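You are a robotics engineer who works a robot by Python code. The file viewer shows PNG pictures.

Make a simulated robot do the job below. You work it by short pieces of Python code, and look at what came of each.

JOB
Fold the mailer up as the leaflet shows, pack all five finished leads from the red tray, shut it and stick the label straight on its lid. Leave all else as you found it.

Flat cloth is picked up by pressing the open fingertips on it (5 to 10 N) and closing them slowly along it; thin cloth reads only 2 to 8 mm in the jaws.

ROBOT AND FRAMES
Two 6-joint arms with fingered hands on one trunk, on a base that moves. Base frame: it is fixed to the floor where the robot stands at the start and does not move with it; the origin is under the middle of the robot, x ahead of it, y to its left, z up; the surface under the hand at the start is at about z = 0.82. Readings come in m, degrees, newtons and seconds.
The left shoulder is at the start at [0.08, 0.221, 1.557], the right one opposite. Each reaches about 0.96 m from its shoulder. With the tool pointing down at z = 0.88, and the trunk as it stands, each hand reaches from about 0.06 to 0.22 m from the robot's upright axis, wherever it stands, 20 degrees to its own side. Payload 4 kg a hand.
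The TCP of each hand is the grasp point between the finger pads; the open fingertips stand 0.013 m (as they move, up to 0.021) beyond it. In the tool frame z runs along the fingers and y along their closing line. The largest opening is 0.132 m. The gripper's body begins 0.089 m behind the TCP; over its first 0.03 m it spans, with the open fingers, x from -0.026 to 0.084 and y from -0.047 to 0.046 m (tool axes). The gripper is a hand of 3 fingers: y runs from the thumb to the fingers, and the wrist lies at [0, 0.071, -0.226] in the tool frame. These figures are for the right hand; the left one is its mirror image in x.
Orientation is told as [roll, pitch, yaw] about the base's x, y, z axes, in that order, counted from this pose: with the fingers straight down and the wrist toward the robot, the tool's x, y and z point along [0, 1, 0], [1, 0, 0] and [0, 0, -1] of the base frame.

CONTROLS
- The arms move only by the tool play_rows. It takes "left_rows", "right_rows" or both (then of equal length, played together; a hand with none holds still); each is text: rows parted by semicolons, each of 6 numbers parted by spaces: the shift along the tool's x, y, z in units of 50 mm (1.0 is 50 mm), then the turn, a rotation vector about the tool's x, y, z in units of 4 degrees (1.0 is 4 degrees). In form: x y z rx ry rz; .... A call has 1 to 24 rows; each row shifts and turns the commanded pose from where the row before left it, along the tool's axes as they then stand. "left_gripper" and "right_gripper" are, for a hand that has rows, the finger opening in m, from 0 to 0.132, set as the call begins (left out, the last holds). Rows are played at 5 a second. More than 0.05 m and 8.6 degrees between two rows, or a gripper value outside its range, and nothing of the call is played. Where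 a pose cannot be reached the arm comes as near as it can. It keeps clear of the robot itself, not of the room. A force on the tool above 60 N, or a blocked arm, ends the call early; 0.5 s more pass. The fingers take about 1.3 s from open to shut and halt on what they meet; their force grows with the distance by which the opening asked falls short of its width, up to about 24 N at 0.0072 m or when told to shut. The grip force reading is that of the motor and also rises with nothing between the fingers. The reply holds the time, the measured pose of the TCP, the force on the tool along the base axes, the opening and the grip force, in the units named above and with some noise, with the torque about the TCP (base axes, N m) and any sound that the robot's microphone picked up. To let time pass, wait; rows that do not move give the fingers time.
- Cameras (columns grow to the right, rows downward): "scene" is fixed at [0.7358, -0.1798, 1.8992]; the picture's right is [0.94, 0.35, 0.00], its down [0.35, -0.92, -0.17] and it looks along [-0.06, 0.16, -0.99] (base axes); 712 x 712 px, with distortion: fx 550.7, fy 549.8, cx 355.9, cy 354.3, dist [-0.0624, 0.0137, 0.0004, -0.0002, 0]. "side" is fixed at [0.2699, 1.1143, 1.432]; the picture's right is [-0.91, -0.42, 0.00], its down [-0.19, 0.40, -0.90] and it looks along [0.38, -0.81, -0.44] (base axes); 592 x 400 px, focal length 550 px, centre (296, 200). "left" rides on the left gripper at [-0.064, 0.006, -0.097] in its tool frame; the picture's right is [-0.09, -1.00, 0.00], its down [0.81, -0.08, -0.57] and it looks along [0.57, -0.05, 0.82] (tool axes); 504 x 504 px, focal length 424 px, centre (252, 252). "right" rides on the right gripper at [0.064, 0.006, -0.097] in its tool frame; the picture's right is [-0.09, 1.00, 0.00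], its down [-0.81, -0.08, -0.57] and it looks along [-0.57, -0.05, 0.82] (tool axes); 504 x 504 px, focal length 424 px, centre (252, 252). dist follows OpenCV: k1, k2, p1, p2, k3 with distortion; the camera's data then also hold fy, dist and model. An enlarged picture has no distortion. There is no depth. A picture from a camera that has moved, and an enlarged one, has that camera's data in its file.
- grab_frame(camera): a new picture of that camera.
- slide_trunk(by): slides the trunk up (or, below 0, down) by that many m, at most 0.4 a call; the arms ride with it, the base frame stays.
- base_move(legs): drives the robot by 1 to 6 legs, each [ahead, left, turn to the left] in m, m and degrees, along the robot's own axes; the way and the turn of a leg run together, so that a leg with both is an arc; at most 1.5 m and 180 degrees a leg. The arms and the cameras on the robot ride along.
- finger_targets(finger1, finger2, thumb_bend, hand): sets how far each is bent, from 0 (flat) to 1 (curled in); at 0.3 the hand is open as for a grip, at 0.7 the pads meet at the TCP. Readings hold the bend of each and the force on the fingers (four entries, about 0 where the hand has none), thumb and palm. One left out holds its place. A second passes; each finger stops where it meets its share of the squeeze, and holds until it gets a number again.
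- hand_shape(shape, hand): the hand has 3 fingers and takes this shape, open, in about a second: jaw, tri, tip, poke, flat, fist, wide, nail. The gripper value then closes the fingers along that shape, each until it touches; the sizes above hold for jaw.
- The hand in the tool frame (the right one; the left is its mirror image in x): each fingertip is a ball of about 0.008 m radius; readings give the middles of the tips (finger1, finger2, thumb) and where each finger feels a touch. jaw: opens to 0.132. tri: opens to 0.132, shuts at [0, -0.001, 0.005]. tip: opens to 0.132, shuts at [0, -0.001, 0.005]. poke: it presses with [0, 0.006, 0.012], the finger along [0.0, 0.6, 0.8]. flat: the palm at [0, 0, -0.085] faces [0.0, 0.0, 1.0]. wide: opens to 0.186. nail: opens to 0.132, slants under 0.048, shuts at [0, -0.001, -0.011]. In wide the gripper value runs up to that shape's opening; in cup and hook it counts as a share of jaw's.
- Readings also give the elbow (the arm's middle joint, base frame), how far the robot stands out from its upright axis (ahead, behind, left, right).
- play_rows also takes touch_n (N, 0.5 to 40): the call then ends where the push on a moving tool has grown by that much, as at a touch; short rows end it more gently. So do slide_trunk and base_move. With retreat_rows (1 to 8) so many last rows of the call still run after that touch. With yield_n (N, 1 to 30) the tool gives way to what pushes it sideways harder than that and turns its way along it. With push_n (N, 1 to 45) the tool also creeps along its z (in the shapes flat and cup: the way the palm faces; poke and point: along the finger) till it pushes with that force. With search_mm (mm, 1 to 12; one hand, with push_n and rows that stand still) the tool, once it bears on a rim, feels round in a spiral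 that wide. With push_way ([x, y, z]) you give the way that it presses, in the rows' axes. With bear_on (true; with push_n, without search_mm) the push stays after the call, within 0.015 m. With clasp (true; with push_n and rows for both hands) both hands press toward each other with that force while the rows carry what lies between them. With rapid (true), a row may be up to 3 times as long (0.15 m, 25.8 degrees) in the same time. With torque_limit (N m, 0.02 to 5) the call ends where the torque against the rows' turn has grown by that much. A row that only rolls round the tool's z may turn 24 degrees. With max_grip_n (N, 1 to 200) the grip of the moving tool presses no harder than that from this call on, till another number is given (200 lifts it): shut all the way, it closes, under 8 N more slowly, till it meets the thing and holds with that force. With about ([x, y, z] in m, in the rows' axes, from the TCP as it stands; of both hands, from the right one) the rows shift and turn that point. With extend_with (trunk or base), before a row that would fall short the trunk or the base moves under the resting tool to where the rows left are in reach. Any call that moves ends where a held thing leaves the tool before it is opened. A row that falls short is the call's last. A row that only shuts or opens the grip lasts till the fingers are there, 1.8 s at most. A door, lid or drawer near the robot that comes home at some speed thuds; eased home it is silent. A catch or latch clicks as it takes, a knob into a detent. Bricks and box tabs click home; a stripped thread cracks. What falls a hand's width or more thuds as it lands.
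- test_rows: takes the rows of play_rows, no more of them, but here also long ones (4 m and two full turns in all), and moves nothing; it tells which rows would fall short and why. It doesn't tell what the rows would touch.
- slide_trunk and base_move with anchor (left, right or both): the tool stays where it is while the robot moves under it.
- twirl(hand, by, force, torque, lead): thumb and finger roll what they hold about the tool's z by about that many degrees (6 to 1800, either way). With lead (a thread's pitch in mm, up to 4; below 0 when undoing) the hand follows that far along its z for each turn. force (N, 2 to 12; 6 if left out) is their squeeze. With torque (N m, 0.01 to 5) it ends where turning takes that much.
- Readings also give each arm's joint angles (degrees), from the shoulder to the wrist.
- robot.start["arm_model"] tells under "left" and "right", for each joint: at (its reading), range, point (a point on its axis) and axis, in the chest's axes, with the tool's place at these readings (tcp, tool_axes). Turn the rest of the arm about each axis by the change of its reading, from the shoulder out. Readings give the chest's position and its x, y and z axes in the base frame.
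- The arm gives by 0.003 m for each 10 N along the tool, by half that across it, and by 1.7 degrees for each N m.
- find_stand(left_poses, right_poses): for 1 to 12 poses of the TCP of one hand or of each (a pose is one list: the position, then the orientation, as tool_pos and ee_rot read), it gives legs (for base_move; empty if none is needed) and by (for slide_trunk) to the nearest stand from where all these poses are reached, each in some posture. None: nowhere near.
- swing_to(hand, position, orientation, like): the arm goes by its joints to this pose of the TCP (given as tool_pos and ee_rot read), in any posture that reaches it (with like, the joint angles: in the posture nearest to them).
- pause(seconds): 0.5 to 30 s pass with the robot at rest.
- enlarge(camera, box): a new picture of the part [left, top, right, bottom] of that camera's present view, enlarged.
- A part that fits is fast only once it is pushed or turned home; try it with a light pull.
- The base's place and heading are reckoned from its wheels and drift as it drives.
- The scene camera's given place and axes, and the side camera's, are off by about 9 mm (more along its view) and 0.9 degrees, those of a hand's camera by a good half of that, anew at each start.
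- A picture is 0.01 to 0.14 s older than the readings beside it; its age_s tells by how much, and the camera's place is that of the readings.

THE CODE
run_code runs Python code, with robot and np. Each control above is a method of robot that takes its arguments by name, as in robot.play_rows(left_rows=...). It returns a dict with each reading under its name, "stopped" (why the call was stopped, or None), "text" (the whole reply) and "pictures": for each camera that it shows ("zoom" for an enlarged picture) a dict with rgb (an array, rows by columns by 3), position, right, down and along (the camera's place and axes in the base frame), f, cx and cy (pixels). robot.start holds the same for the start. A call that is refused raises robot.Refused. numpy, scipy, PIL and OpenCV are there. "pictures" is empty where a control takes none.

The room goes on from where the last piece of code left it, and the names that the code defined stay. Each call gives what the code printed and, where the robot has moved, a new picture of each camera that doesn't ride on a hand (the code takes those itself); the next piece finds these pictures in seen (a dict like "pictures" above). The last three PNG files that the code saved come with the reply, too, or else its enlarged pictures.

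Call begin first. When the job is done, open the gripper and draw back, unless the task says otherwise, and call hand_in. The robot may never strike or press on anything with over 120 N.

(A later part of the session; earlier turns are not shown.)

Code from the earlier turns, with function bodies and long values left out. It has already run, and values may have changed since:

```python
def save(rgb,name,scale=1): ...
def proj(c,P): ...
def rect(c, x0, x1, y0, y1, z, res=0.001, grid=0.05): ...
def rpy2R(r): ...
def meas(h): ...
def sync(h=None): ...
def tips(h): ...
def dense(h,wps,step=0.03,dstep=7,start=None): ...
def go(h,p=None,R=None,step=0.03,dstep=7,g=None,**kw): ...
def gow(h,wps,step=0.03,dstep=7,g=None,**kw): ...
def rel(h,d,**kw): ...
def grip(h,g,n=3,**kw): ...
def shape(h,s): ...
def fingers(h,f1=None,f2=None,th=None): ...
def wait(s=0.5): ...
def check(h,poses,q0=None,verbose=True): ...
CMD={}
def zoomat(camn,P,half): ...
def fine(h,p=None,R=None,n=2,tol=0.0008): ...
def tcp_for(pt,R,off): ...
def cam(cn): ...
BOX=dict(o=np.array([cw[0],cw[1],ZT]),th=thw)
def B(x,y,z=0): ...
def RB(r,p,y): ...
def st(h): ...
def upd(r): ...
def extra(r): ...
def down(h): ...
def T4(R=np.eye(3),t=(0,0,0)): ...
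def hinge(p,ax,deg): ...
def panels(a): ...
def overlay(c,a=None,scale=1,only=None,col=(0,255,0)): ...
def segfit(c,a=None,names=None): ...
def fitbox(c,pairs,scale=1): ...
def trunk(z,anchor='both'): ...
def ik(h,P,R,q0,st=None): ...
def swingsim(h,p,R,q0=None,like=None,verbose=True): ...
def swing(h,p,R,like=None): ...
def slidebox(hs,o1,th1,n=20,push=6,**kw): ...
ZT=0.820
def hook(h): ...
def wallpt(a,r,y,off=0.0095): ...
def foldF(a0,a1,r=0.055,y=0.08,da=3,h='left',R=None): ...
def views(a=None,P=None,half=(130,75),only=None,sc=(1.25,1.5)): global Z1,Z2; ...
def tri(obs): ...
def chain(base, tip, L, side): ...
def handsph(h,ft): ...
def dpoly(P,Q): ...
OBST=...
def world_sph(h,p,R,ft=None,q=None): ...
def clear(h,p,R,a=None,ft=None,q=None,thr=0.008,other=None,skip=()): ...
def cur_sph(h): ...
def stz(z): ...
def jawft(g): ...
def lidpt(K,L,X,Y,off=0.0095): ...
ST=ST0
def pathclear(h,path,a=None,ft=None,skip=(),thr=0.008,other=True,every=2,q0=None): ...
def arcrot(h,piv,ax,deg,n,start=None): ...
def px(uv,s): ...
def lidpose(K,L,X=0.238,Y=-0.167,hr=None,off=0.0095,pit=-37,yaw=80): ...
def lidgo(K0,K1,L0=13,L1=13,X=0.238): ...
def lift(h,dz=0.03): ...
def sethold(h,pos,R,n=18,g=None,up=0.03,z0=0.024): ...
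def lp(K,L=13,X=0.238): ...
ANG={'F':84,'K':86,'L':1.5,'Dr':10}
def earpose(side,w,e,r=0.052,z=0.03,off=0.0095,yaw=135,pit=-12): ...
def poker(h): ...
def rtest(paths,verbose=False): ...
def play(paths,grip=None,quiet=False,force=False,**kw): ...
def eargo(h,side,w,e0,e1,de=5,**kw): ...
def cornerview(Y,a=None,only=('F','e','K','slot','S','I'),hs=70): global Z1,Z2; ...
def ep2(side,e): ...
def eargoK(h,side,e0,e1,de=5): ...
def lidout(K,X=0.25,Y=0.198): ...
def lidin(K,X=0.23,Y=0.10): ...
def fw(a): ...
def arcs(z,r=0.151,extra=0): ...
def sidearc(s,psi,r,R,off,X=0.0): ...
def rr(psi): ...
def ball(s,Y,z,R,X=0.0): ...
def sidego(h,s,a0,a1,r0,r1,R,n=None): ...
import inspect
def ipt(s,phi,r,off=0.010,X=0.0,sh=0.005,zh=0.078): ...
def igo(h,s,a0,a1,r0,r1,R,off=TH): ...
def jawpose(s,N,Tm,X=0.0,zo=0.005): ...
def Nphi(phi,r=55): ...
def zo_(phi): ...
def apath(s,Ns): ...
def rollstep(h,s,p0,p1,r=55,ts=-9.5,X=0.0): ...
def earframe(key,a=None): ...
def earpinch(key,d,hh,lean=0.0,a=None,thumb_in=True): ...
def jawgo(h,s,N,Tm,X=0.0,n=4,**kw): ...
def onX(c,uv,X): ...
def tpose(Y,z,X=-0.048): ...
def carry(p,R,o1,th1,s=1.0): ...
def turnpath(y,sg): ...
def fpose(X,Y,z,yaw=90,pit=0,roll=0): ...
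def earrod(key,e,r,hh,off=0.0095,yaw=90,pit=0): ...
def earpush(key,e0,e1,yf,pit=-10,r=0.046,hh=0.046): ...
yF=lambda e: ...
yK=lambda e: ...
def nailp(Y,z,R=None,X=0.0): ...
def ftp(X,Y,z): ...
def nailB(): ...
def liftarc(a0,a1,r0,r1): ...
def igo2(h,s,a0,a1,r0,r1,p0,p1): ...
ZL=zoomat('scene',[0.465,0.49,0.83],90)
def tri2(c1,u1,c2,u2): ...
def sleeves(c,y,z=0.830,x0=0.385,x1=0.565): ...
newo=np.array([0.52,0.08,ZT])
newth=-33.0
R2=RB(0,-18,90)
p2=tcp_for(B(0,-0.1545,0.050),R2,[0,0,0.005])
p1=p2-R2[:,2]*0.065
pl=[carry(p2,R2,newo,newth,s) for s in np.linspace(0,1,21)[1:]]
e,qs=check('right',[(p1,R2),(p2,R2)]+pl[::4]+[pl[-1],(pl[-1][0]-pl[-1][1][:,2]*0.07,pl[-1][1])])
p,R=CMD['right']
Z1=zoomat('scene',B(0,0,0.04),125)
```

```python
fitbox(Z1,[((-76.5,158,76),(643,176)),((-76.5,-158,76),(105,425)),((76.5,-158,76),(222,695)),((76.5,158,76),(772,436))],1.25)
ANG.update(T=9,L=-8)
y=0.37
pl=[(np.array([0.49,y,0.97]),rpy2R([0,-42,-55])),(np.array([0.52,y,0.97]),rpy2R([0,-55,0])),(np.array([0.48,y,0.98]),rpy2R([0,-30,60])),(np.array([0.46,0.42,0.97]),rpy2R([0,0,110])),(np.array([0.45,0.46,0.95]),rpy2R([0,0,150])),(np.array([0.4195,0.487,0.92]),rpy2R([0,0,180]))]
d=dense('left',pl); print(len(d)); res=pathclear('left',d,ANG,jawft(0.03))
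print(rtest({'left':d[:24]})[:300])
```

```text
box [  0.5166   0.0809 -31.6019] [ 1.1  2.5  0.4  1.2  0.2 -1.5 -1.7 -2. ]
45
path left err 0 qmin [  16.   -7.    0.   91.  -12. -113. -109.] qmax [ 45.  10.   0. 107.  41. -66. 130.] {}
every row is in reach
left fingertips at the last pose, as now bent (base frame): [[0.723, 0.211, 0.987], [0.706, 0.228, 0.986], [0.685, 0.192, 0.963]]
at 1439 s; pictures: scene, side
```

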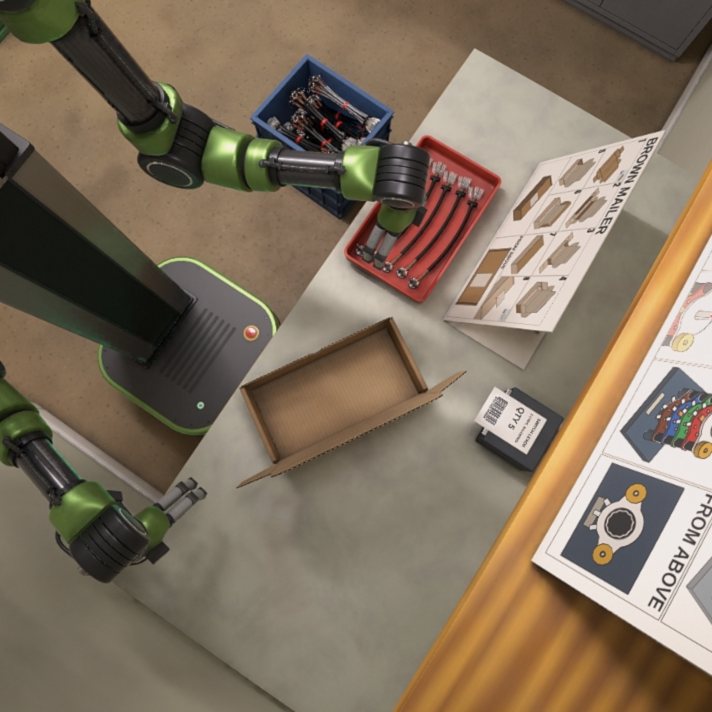

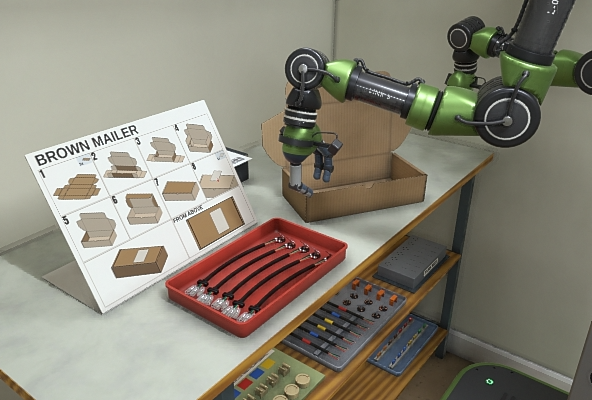

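```python
play({'left':d}); wait(0.5); sync('left')
shape('left','jaw'); grip('left',0.018,6,quiet=True)
LX=[0.4195,0.4527,0.4828,0.5155,0.5491]; LY=[0.487,0.492,0.487,0.492,0.487]
R180=rpy2R([0,0,180])
go('left',np.array([LX[0],LY[0],0.865]),R180,quiet=True); fine('left'); print(tips('left'),ST['left_finger_gap'])
c=cam('left'); im=c['rgb'].copy()
import cv2
for x,y_ in zip(LX,LY):
    for dy in (-0.012,0,0.012):
        u=proj(c,np.array([x,y_+dy,0.830]))[0]; cv2.circle(im,(int(u[0]),int(u[1])),2,(0,255,0),-1)
save(im,'c.png',1.6)
```

```text
[[0.4032 0.5002 0.8606]
 [0.403  0.4762 0.8608]
 [0.4388 0.4882 0.8604]] 0.0173
at 1457 s; pictures: scene, side, c.png
```

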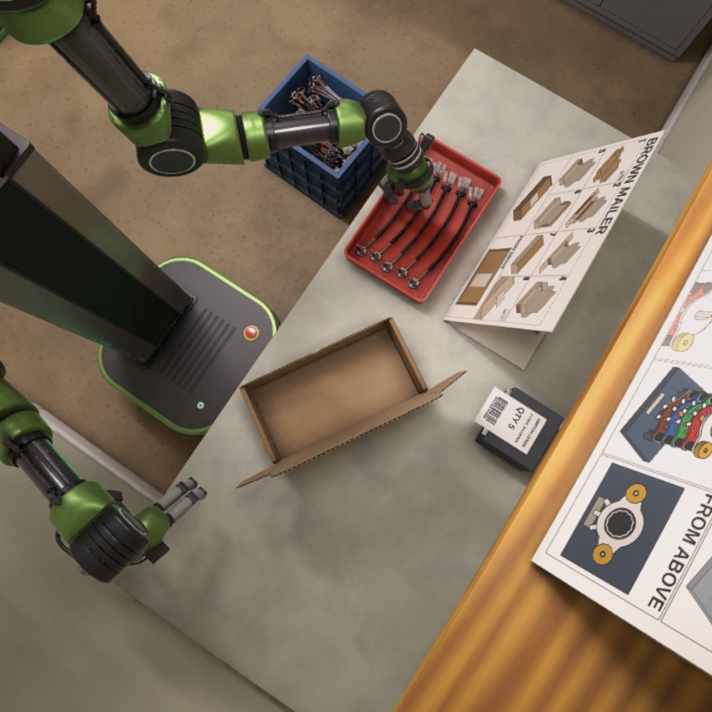

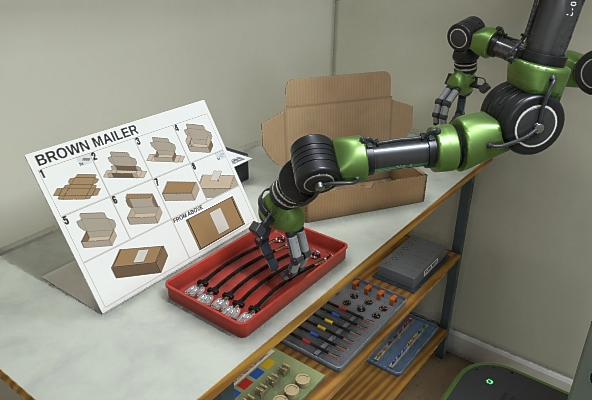

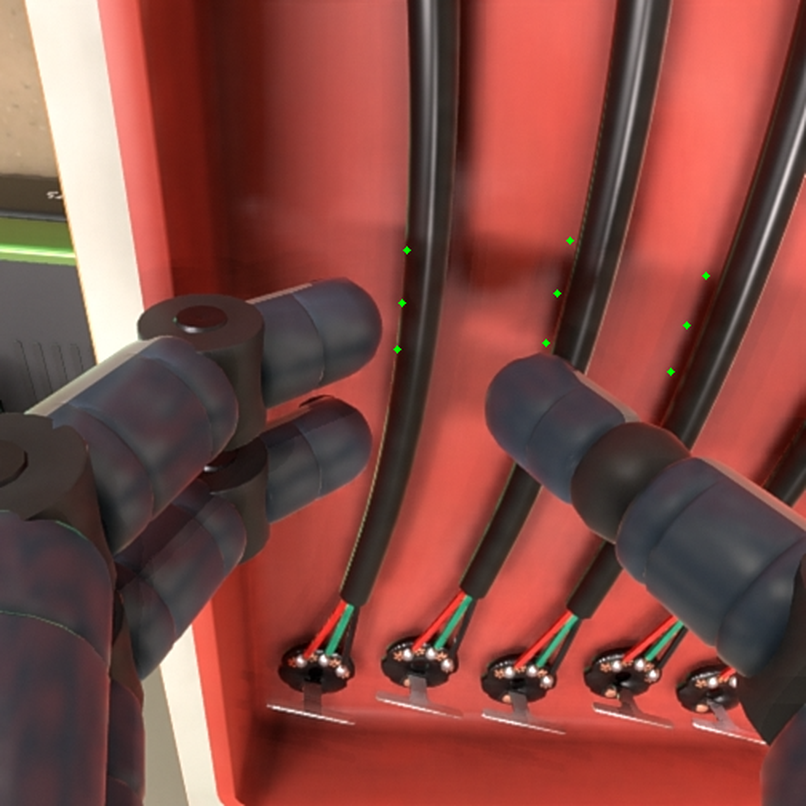

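```python
im=c['rgb'].copy(); im=cv2.resize(im,None,fx=2,fy=2,interpolation=cv2.INTER_CUBIC)
for P in tips('left'):
    u=(proj(c,P)[0]+0.5)*2; dist=(P-c['position'])@c['along']; cv2.circle(im,(int(u[0]),int(u[1])),int(2*c['f']*0.008/dist),(0,255,0),1)
save(im,'c.png',1)
```

```text
at 1457 s; pictures: c.png
```

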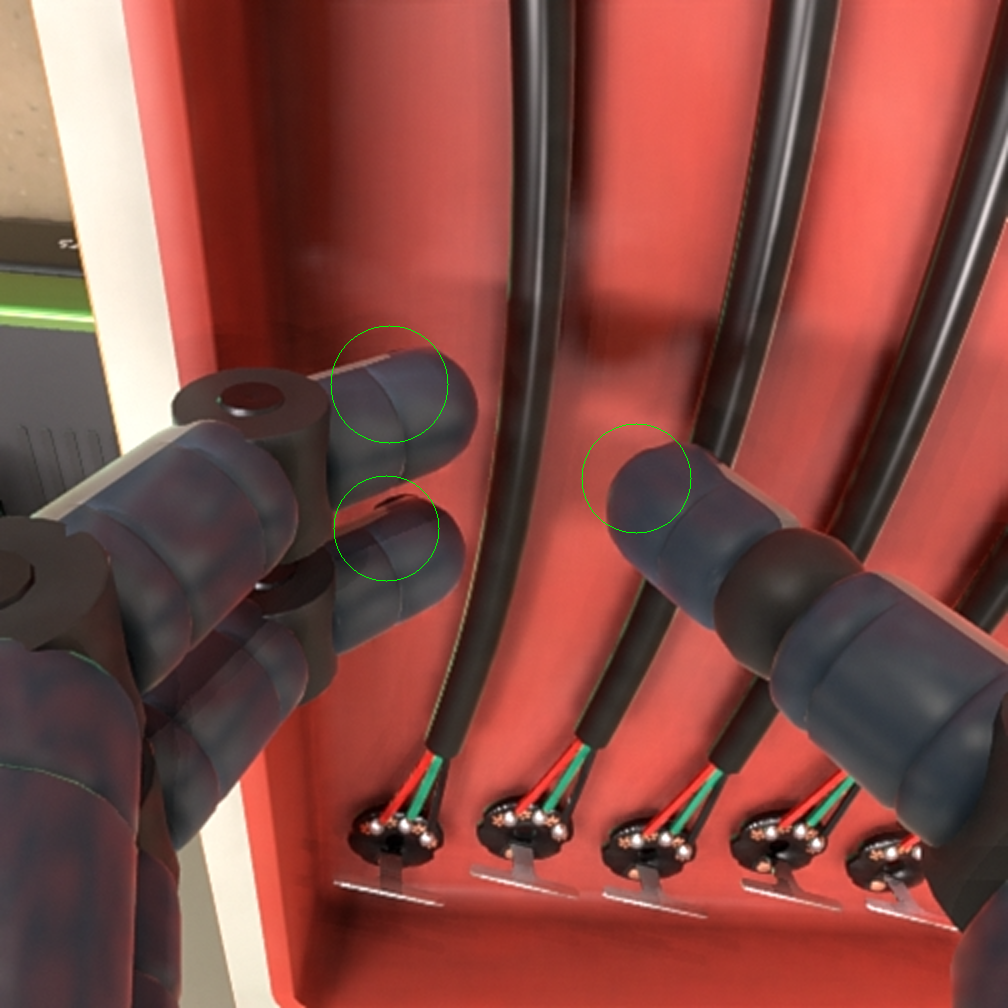

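```python
def pick(i):
    go('left',np.array([LX[i],LY[i],0.848]),R180,quiet=True); fine('left')
    r=go('left',np.array([LX[i],LY[i],0.833]),R180,step=0.0015,touch_n=2,quiet=True); wait(0.5); sync('left')
    print('down',meas('left')[0].round(4),ST['left_ft_force'],ST['left_finger forces'],ST.get('left_touch'))
    if ST['left_ft_force'][2]>1.5: rel('left',[0,0,0.001],quiet=True)
    r=grip('left',0.0,7,max_grip_n=9,quiet=True); print('grip',ST['left_finger_gap'],ST['left_finger forces'],ST.get('left_touch'),extra(r))
    r=rel('left',[0,0,0.03],step=0.005,quiet=True); wait(0.5); print('up',ST['left_finger_gap'],ST['left_finger forces'],ST['left_mean force'],extra(r))
pick(0)
save(cam('left')['rgb'],'c.png',1.6)
save(zoomat('side',[0.465,0.47,0.85],62)['rgb'],'b.png',1.6)
```

```text
down [0.4177 0.4855 0.8398] [0.31, -0.95, 0.5] [0.2, 0.5, 0.1, 0.0, 0.0, 0.0] [None, [0.0116, 0.0453, -0.016], None]
grip 0.0015 [1.8, 2.8, 0.0, 0.0, 4.0, 0.1] [[-0.0123, 0.005, 0.0091], [0.0106, 0.0032, 0.0096], [0.0001, -0.0039, 0.0087]] 
up 0.0 [0.0, 0.0, 0.0, 0.0, 0.0, 0.0] [0.01, 0.02, 0.18]
at 1467 s; pictures: scene, side, c.png, b.png
```

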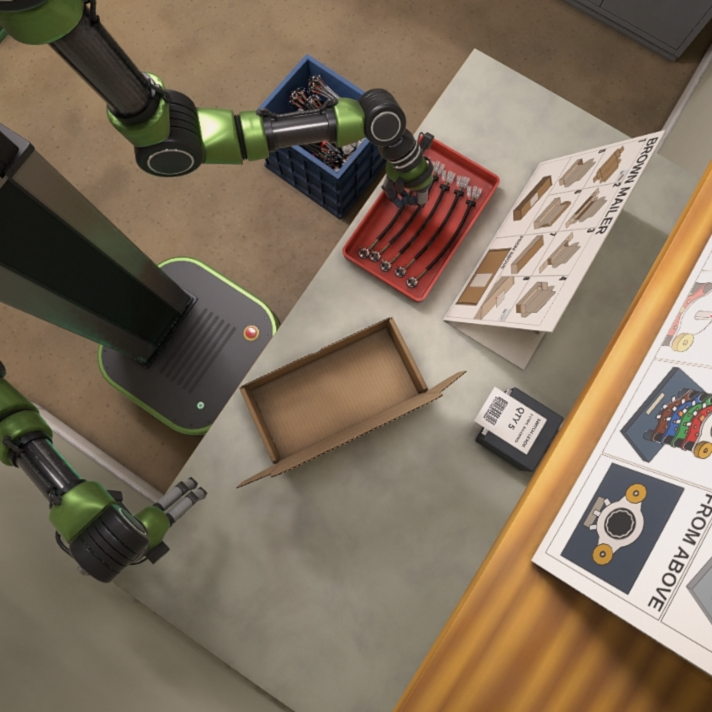

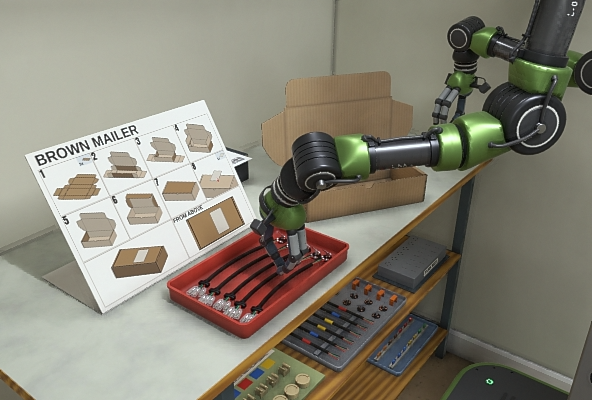

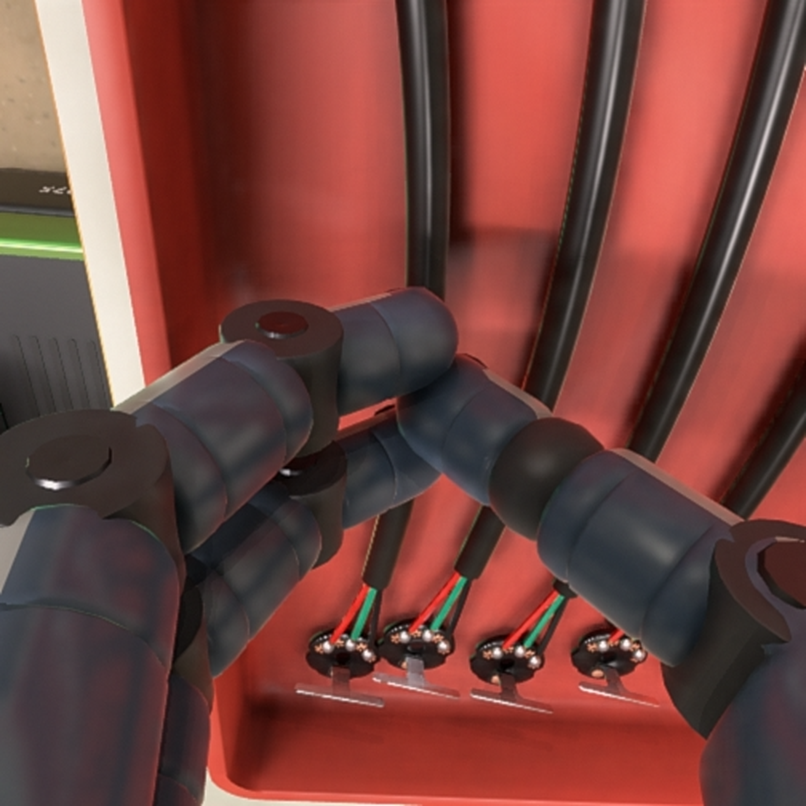

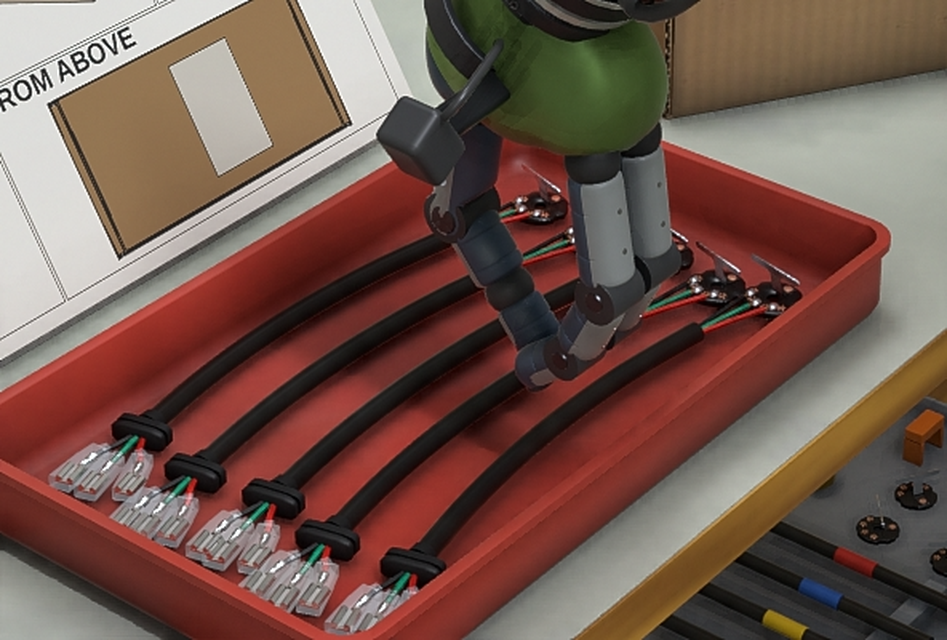

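```python
go('left',np.array([0.43,0.30,0.97]),rpy2R([0,0,150]),g=0.018,quiet=True); wait(0.5)
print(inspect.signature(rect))
def traypic():
    global ZL
    ZL=zoomat('scene',[0.465,0.49,0.83],90)
    xs=np.arange(0.34,0.60,0.0004); ys=np.arange(0.67,0.31,-0.0004); XX,YY=np.meshgrid(xs,ys)
    uv=proj(ZL,np.stack([XX.ravel(),YY.ravel(),np.full(XX.size,0.830)],1)).astype(np.float32)
    im=cv2.remap(ZL['rgb'],uv[:,0].reshape(XX.shape),uv[:,1].reshape(XX.shape),cv2.INTER_LINEAR)
    for x in np.arange(0.36,0.60,0.02):
        u=int(round((x-0.34)/0.0004)); cv2.line(im,(u,0),(u,12),(0,255,0),1); cv2.putText(im,'%d'%round(x*100),(u-8,26),0,0.45,(0,255,0),1)
    for y in np.arange(0.32,0.67,0.02):
        v=int(round((0.67-y)/0.0004)); cv2.line(im,(0,v),(12,v),(0,255,0),1); cv2.putText(im,'%d'%round(y*100),(14,v+4),0,0.45,(0,255,0),1)
    save(im,'a.png',1)
    for y in (0.42,0.487,0.555): print(y,[float(a) for a,b in sleeves(ZL,y)])
traypic()
print(OBST if len(str(OBST))<1500 else list(OBST))
import types
print([ (k,np.round(v,4)) for k,v in []]); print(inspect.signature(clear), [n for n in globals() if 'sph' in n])
```

```text
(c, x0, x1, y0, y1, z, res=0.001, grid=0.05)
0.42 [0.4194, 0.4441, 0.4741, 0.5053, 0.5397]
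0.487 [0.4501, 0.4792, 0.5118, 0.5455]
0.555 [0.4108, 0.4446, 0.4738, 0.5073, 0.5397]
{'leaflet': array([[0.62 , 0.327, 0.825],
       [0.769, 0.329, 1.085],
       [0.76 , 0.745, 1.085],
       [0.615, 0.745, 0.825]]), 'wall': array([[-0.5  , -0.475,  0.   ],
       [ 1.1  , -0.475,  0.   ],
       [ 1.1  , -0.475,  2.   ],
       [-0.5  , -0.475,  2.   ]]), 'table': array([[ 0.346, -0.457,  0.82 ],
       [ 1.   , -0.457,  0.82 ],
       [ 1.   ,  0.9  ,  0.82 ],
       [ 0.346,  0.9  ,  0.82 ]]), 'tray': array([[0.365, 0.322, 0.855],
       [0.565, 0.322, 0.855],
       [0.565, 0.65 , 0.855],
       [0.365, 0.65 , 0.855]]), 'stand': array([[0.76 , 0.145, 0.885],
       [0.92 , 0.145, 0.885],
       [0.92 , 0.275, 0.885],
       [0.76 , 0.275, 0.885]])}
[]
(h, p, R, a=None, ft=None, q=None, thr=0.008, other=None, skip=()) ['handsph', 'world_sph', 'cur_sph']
at 1470 s; pictures: scene, side, a.png
```

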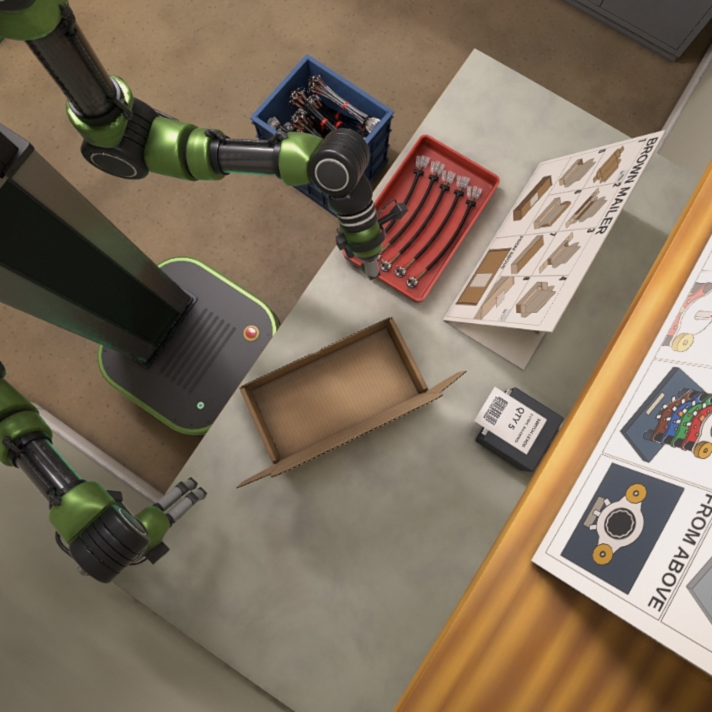

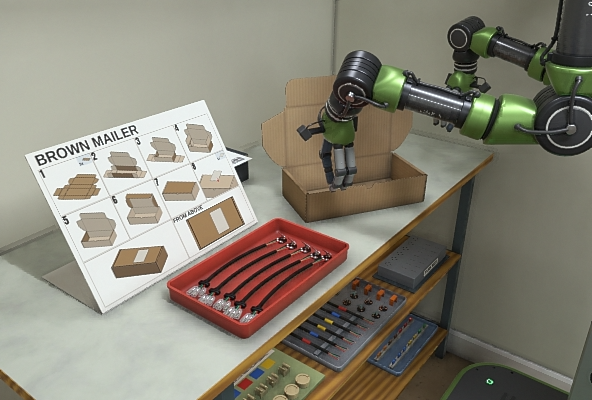

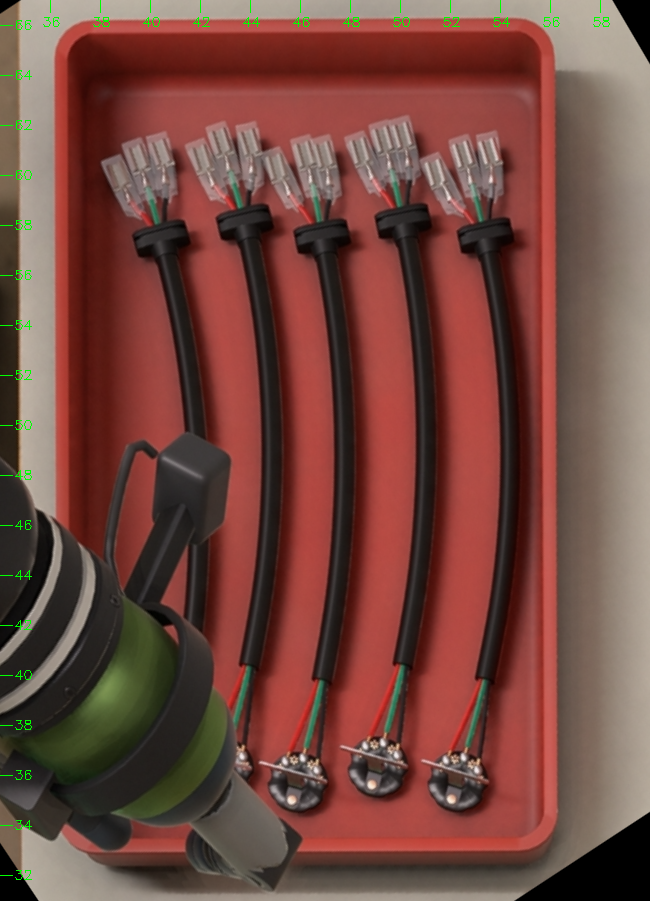

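```python
LX=[0.418,0.448,0.4772,0.510,0.5436]; LY=[0.485,0.49,0.485,0.49,0.485]
def pick(P,R=None,g=0.016,ng=9):
    R=R180 if R is None else R; P=np.array(P,float)
    off=[0,-0.0005,0.005]
    gow('left',[(tcp_for([P[0],P[1],0.90],R,off),R),(tcp_for([P[0],P[1],0.845],R,off),R)],g=g,quiet=True); fine('left')
    r=go('left',tcp_for([P[0],P[1],0.828],R,off),R,step=0.0015,touch_n=2.5,quiet=True); wait(0.5); sync('left')
    print('down',tips('left').round(4).tolist(),ST['left_ft_force'],ST['left_finger forces'],ST.get('left_touch'))
    pw=(R.T@np.array([0,0,-1.0])).round(3).tolist()
    r=play({'left':[CMD['left']]*4},push_n=2.5,push_way=pw,quiet=True); sync('left')
    print('push',tips('left').round(4).tolist(),ST['left_ft_force'],ST['left_finger forces'],ST.get('left_touch'))
    r=play({'left':[CMD['left']]*7},grip={'left':0.0},max_grip_n=ng,push_n=2.5,push_way=pw,quiet=True); sync('left')
    print('grip',tips('left').round(4).tolist(),ST['left_finger_gap'],ST['left_finger forces'],ST.get('left_touch'),extra(r))
    r=rel('left',[0,0,0.03],step=0.005,quiet=True); wait(0.5); print('up',ST['left_finger_gap'],ST['left_finger forces'],ST['left_mean force'],ST.get('left_touch'),extra(r))
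pick([LX[2],LY[2]])
save(cam('left')['rgb'],'c.png',1.6)
save(zoomat('side',[0.465,0.47,0.85],62)['rgb'],'b.png',1.6)
```

```text
down [[0.4615, 0.498, 0.8341], [0.46, 0.4738, 0.8349], [0.4946, 0.4865, 0.835]] [-0.17, 0.78, 0.0] [0.0, 0.0, 0.0, 0.0, 0.0, 0.0] None
push [[0.4614, 0.4978, 0.8339], [0.4599, 0.4736, 0.8347], [0.4945, 0.4863, 0.8348]] [0.89, 0.61, 3.5] [0.0, 0.8, 0.1, 0.1, 1.6, 0.0] [None, [0.011, 0.0149, 0.0143], [0.0, -0.0188, 0.0147]]
grip [[0.4677, 0.4976, 0.8326], [0.468, 0.4737, 0.8325], [0.4863, 0.4852, 0.8333]] 0.0037 [2.3, 2.5, 0.0, 0.0, 4.9, 0.0] [[-0.0124, 0.0027, 0.0075], [0.0115, 0.0037, 0.0084], [0.0, -0.0051, 0.0087]] 
up 0.0 [0.0, 0.1, 0.0, 0.0, 0.0, 0.0] [0.03, 0.25, -0.14] None stopped in row 5 (left hand): the held thing left the tool; the commanded pose is now the measured one
at 1482 s; pictures: scene, side, c.png, b.png
```

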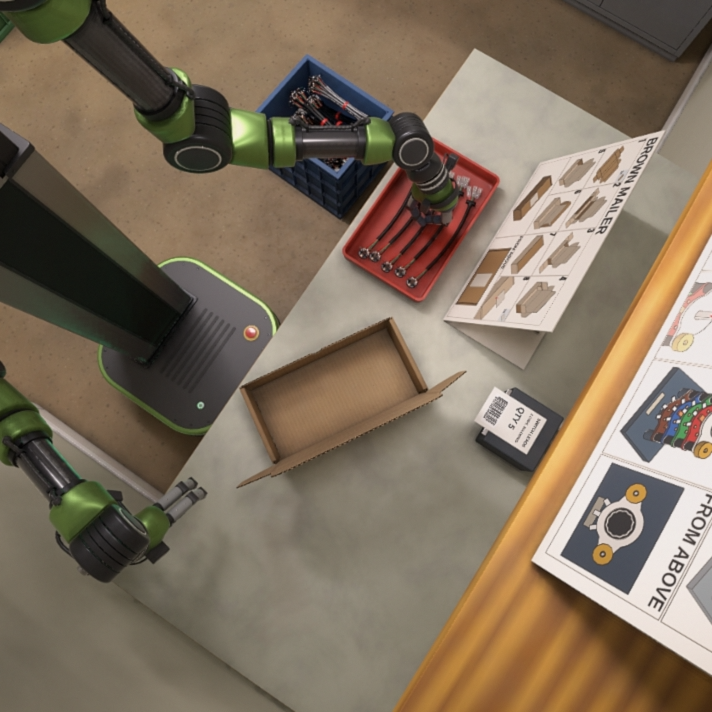

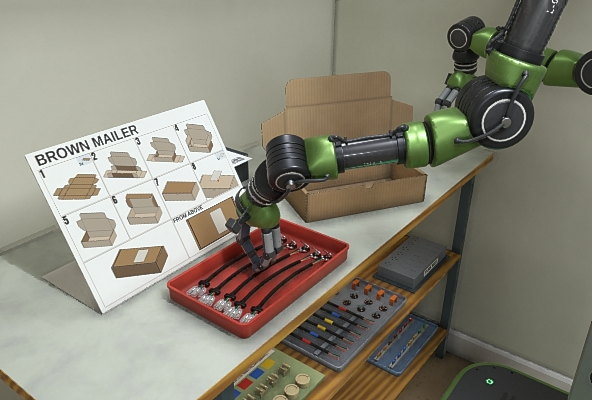

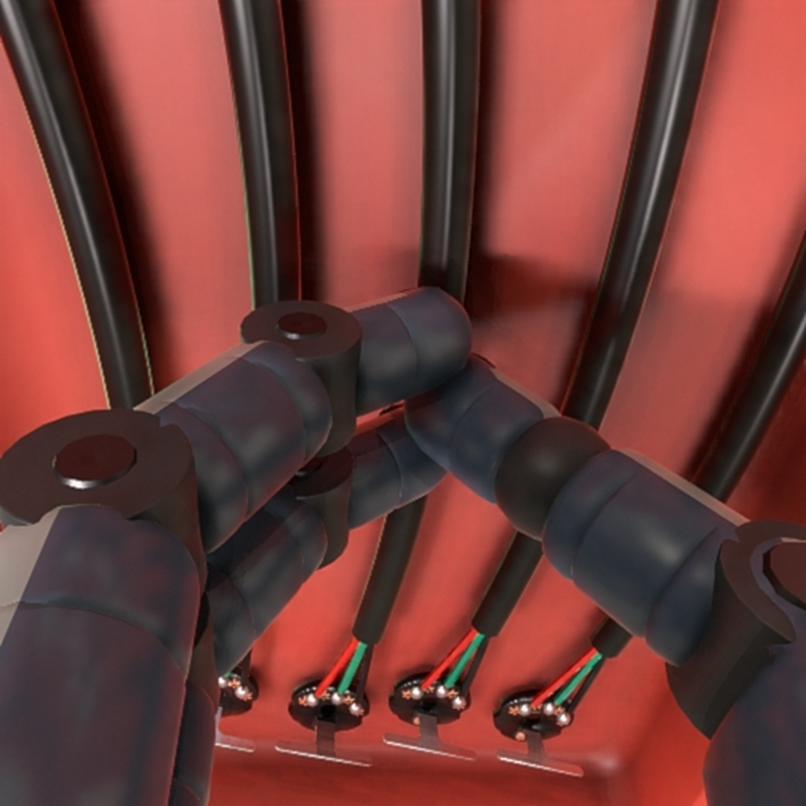

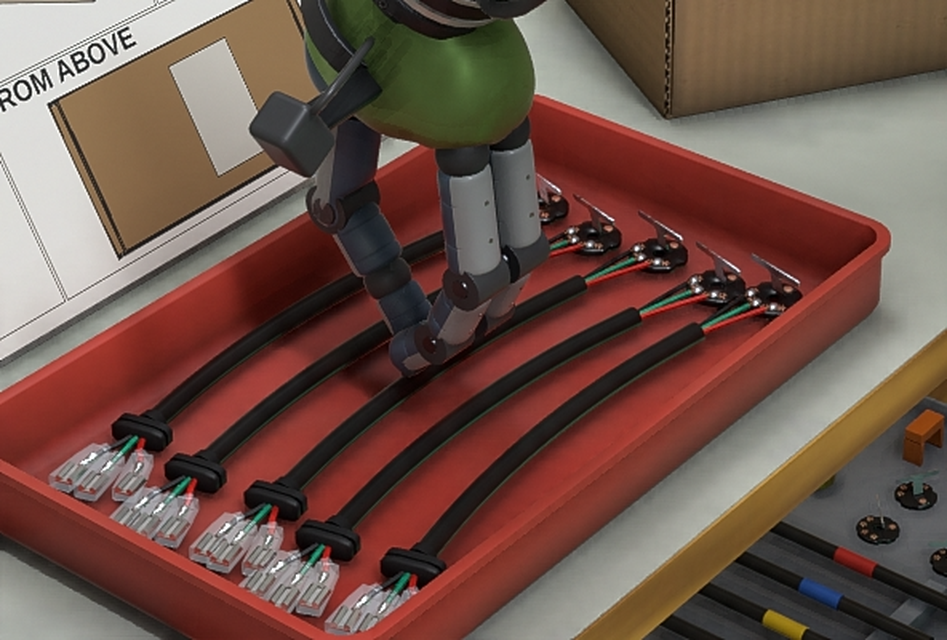

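```python
import inspect
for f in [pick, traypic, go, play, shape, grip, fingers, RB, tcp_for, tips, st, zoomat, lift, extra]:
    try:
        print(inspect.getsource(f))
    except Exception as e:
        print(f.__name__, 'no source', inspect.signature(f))
st('left'); st('right')
```

```text
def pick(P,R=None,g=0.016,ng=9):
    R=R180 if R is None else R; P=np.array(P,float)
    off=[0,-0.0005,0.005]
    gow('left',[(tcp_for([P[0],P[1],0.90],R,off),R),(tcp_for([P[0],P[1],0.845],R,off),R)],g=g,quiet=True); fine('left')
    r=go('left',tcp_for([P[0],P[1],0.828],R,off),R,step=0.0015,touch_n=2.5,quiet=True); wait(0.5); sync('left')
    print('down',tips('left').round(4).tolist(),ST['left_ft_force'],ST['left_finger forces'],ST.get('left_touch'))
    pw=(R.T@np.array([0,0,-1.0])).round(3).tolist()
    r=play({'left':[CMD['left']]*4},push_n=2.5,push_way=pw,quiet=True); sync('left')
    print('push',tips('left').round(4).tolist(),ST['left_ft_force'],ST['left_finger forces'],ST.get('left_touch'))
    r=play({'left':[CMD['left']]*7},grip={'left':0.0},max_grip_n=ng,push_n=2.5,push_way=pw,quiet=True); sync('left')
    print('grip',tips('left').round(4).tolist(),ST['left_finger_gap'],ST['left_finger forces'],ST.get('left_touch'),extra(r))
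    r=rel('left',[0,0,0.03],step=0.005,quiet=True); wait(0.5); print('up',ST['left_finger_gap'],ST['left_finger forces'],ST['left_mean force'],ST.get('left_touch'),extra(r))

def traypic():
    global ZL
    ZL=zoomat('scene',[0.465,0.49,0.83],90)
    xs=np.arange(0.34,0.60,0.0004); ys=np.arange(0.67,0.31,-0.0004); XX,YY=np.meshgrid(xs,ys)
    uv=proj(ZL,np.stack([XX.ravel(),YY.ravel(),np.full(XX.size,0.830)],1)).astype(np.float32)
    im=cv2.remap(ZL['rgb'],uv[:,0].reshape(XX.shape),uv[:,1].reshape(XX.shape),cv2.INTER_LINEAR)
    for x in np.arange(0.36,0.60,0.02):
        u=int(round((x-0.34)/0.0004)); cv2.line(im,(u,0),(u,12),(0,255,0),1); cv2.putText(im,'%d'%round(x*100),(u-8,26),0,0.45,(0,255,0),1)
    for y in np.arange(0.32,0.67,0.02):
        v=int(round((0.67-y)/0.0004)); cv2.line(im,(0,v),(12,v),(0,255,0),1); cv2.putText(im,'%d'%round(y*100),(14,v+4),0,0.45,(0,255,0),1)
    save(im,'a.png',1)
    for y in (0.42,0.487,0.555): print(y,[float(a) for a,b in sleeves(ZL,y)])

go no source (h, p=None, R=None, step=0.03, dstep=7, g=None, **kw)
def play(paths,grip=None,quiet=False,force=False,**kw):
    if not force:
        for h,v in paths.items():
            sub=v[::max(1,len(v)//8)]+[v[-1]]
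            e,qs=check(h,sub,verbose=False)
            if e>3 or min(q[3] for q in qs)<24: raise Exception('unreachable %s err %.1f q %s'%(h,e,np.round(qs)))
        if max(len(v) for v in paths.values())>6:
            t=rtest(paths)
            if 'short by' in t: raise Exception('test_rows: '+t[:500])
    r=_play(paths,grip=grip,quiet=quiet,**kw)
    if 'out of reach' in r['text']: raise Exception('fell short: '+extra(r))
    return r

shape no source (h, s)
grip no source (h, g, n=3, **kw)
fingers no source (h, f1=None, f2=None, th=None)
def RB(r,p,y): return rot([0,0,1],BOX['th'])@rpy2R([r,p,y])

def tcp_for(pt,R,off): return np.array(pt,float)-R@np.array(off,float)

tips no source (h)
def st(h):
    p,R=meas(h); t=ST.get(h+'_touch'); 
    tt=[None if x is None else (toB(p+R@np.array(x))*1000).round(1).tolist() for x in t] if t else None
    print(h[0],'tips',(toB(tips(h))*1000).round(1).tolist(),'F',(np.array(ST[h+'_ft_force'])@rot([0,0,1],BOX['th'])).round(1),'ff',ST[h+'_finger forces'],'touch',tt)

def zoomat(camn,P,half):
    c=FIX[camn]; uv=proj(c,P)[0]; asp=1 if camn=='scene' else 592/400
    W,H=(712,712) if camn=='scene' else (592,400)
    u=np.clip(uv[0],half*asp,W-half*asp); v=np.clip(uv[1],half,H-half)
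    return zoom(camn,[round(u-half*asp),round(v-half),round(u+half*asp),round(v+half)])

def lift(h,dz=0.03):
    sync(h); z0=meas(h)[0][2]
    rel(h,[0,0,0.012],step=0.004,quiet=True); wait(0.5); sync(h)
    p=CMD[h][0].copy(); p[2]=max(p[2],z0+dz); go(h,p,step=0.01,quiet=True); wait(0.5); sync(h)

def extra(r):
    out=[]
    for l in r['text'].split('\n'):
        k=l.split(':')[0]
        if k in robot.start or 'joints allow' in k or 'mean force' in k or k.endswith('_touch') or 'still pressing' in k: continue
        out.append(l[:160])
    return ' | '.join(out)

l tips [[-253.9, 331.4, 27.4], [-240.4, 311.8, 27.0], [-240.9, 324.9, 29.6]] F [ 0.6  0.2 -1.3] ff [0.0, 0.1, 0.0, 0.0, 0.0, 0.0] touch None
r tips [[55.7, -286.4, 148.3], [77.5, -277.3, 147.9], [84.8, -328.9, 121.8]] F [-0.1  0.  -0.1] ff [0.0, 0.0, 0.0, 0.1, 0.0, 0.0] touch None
at 1482 s; pictures: none, as the robot has not moved
```

```python
r=rel('left',[0,0,0.09],step=0.02,quiet=True); wait(0.5)
shape('left','nail'); sync('left')
print(meas('left'), ST['left_finger_gap'])
for g in (0.03,0.018,0.008,0.0):
    r=grip('left',g,6); sync('left')
    p,R=meas('left')
    print(g,ST['left_finger_gap'],((tips('left')-p)@R*1000).round(1).tolist(), [ (k,ST[k]) for k in ST if 'bend' in k and k.startswith('left')])
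print(robot.start.keys())
cl=cam('left'); save(cl['rgb'],'b.png',1.5)
traypic()
```

```text
(array([0.4788, 0.4864, 0.9412]), array([[ 0.0017, -1.    ,  0.    ],
       [-1.    , -0.0017, -0.0017],
       [ 0.0017,  0.    , -1.    ]])) 0.131
0.03 0.0297 [[-12.0, 22.7, -10.5], [13.1, 22.6, -11.6], [-0.4, -23.9, -11.8]] [('left_bend', [0.66, 0.66, 0.48])]
0.018 0.0182 [[-12.4, 17.3, -11.0], [11.3, 16.4, -10.9], [0.4, -18.1, -12.0]] [('left_bend', [0.7, 0.7, 0.49])]
0.008 0.0083 [[-11.9, 11.8, -11.3], [12.4, 12.0, -10.8], [0.0, -12.6, -12.7]] [('left_bend', [0.73, 0.73, 0.55])]
0.0 0.0003 [[-11.6, 4.0, -12.1], [11.3, 4.0, -12.2], [-0.7, -3.4, -14.6]] [('left_bend', [0.77, 0.77, 0.62])]
dict_keys(['stopped', 'text', 't', 'left_tool_pos', 'left_ee_rot', 'left_ft_force', 'left_moment', 'left_finger_gap', 'left_gripper_force', 'left_shape', 'left_bend', 'left_finger forces', 'left_fingertips', 'left_joint angles', 'left_elbow', 'right_tool_pos', 'right_ee_rot', 'right_ft_force', 'right_moment', 'right_finger_gap', 'right_gripper_force', 'right_shape', 'right_bend', 'right_finger forces', 'right_fingertips', 'right_joint angles', 'right_elbow', 'trunk travel left (down, up)', 'robot x, y, heading', 'stands out', 'chest position', 'chest axes', 'pictures', 'arm_model'])
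0.42 [0.4186, 0.444, 0.4755, 0.5038, 0.5382]
0.487 [0.4201, 0.4501, 0.4795, 0.5104, 0.544]
0.555 [0.429, 0.438, 0.4488, 0.4795, 0.5397]
at 1496 s; pictures: scene, side, b.png, a.png
```

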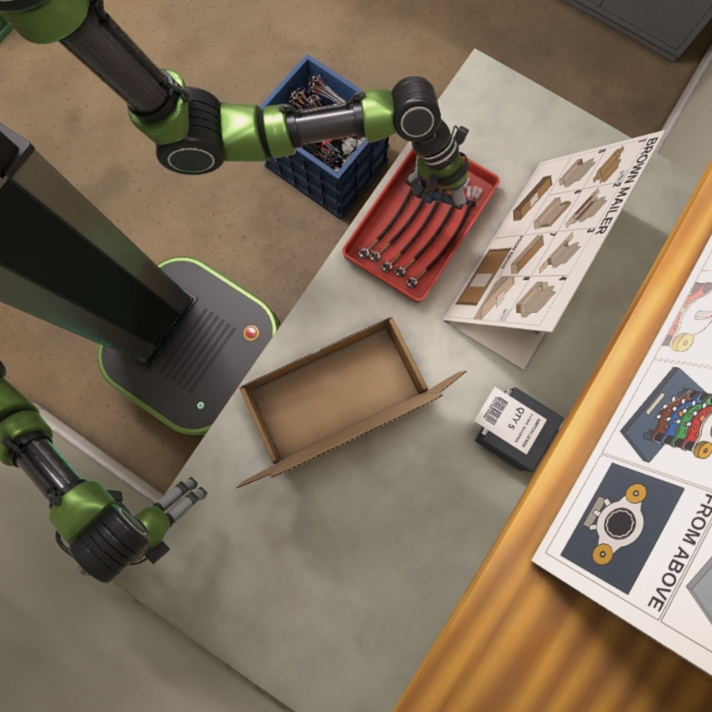

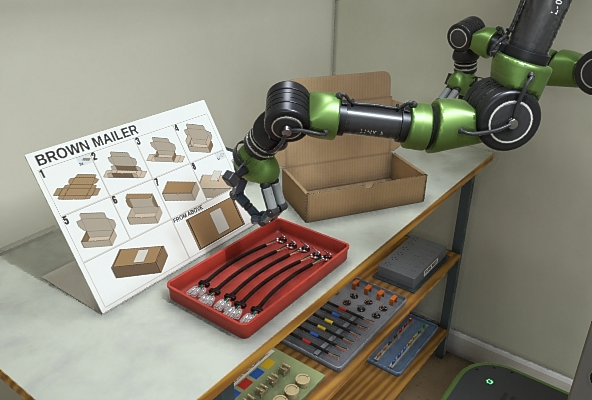

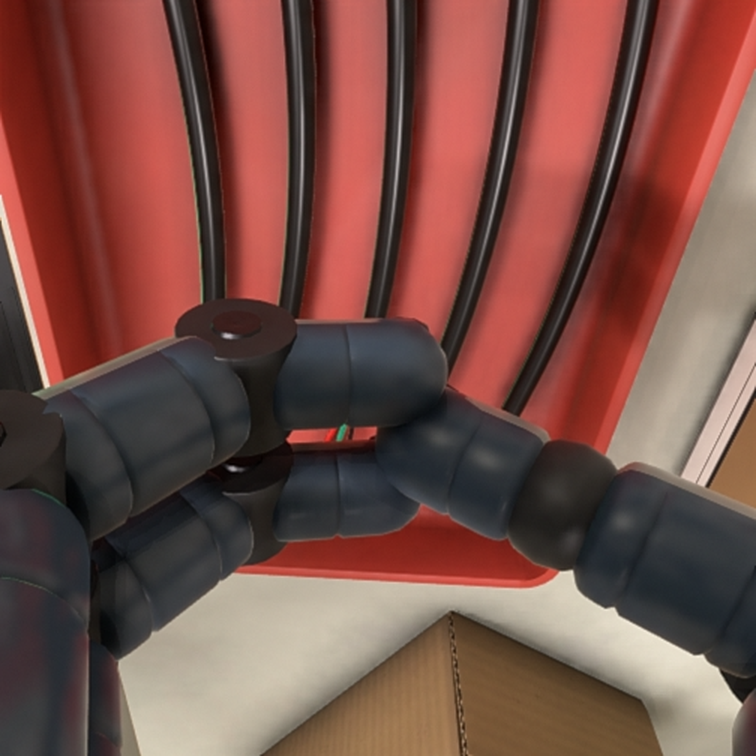

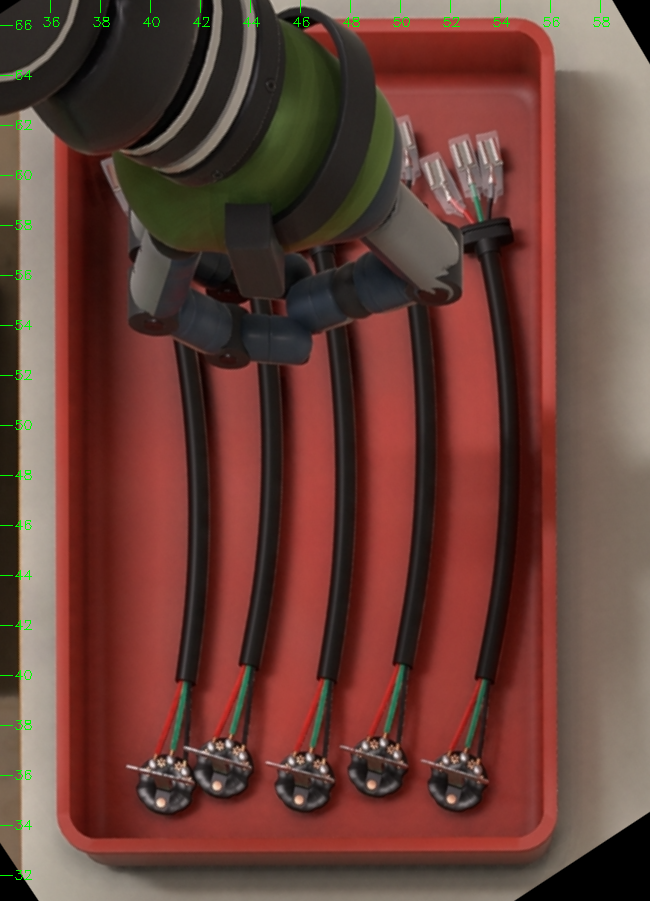

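```python
r=grip('left',0.018,6); sync('left')
p,R=meas('left')
Z=zoomat('side',p+[0,0,0.02],45); save(Z['rgb'],'a.png',1.5)
cl=cam('left'); save(cl['rgb'],'b.png',1.5)
print(tips('left'))
```

```text
[[0.4621 0.4986 0.9517]
 [0.4615 0.4751 0.9517]
 [0.4968 0.4856 0.9528]]
at 1500 s; pictures: scene, side, a.png, b.png
```

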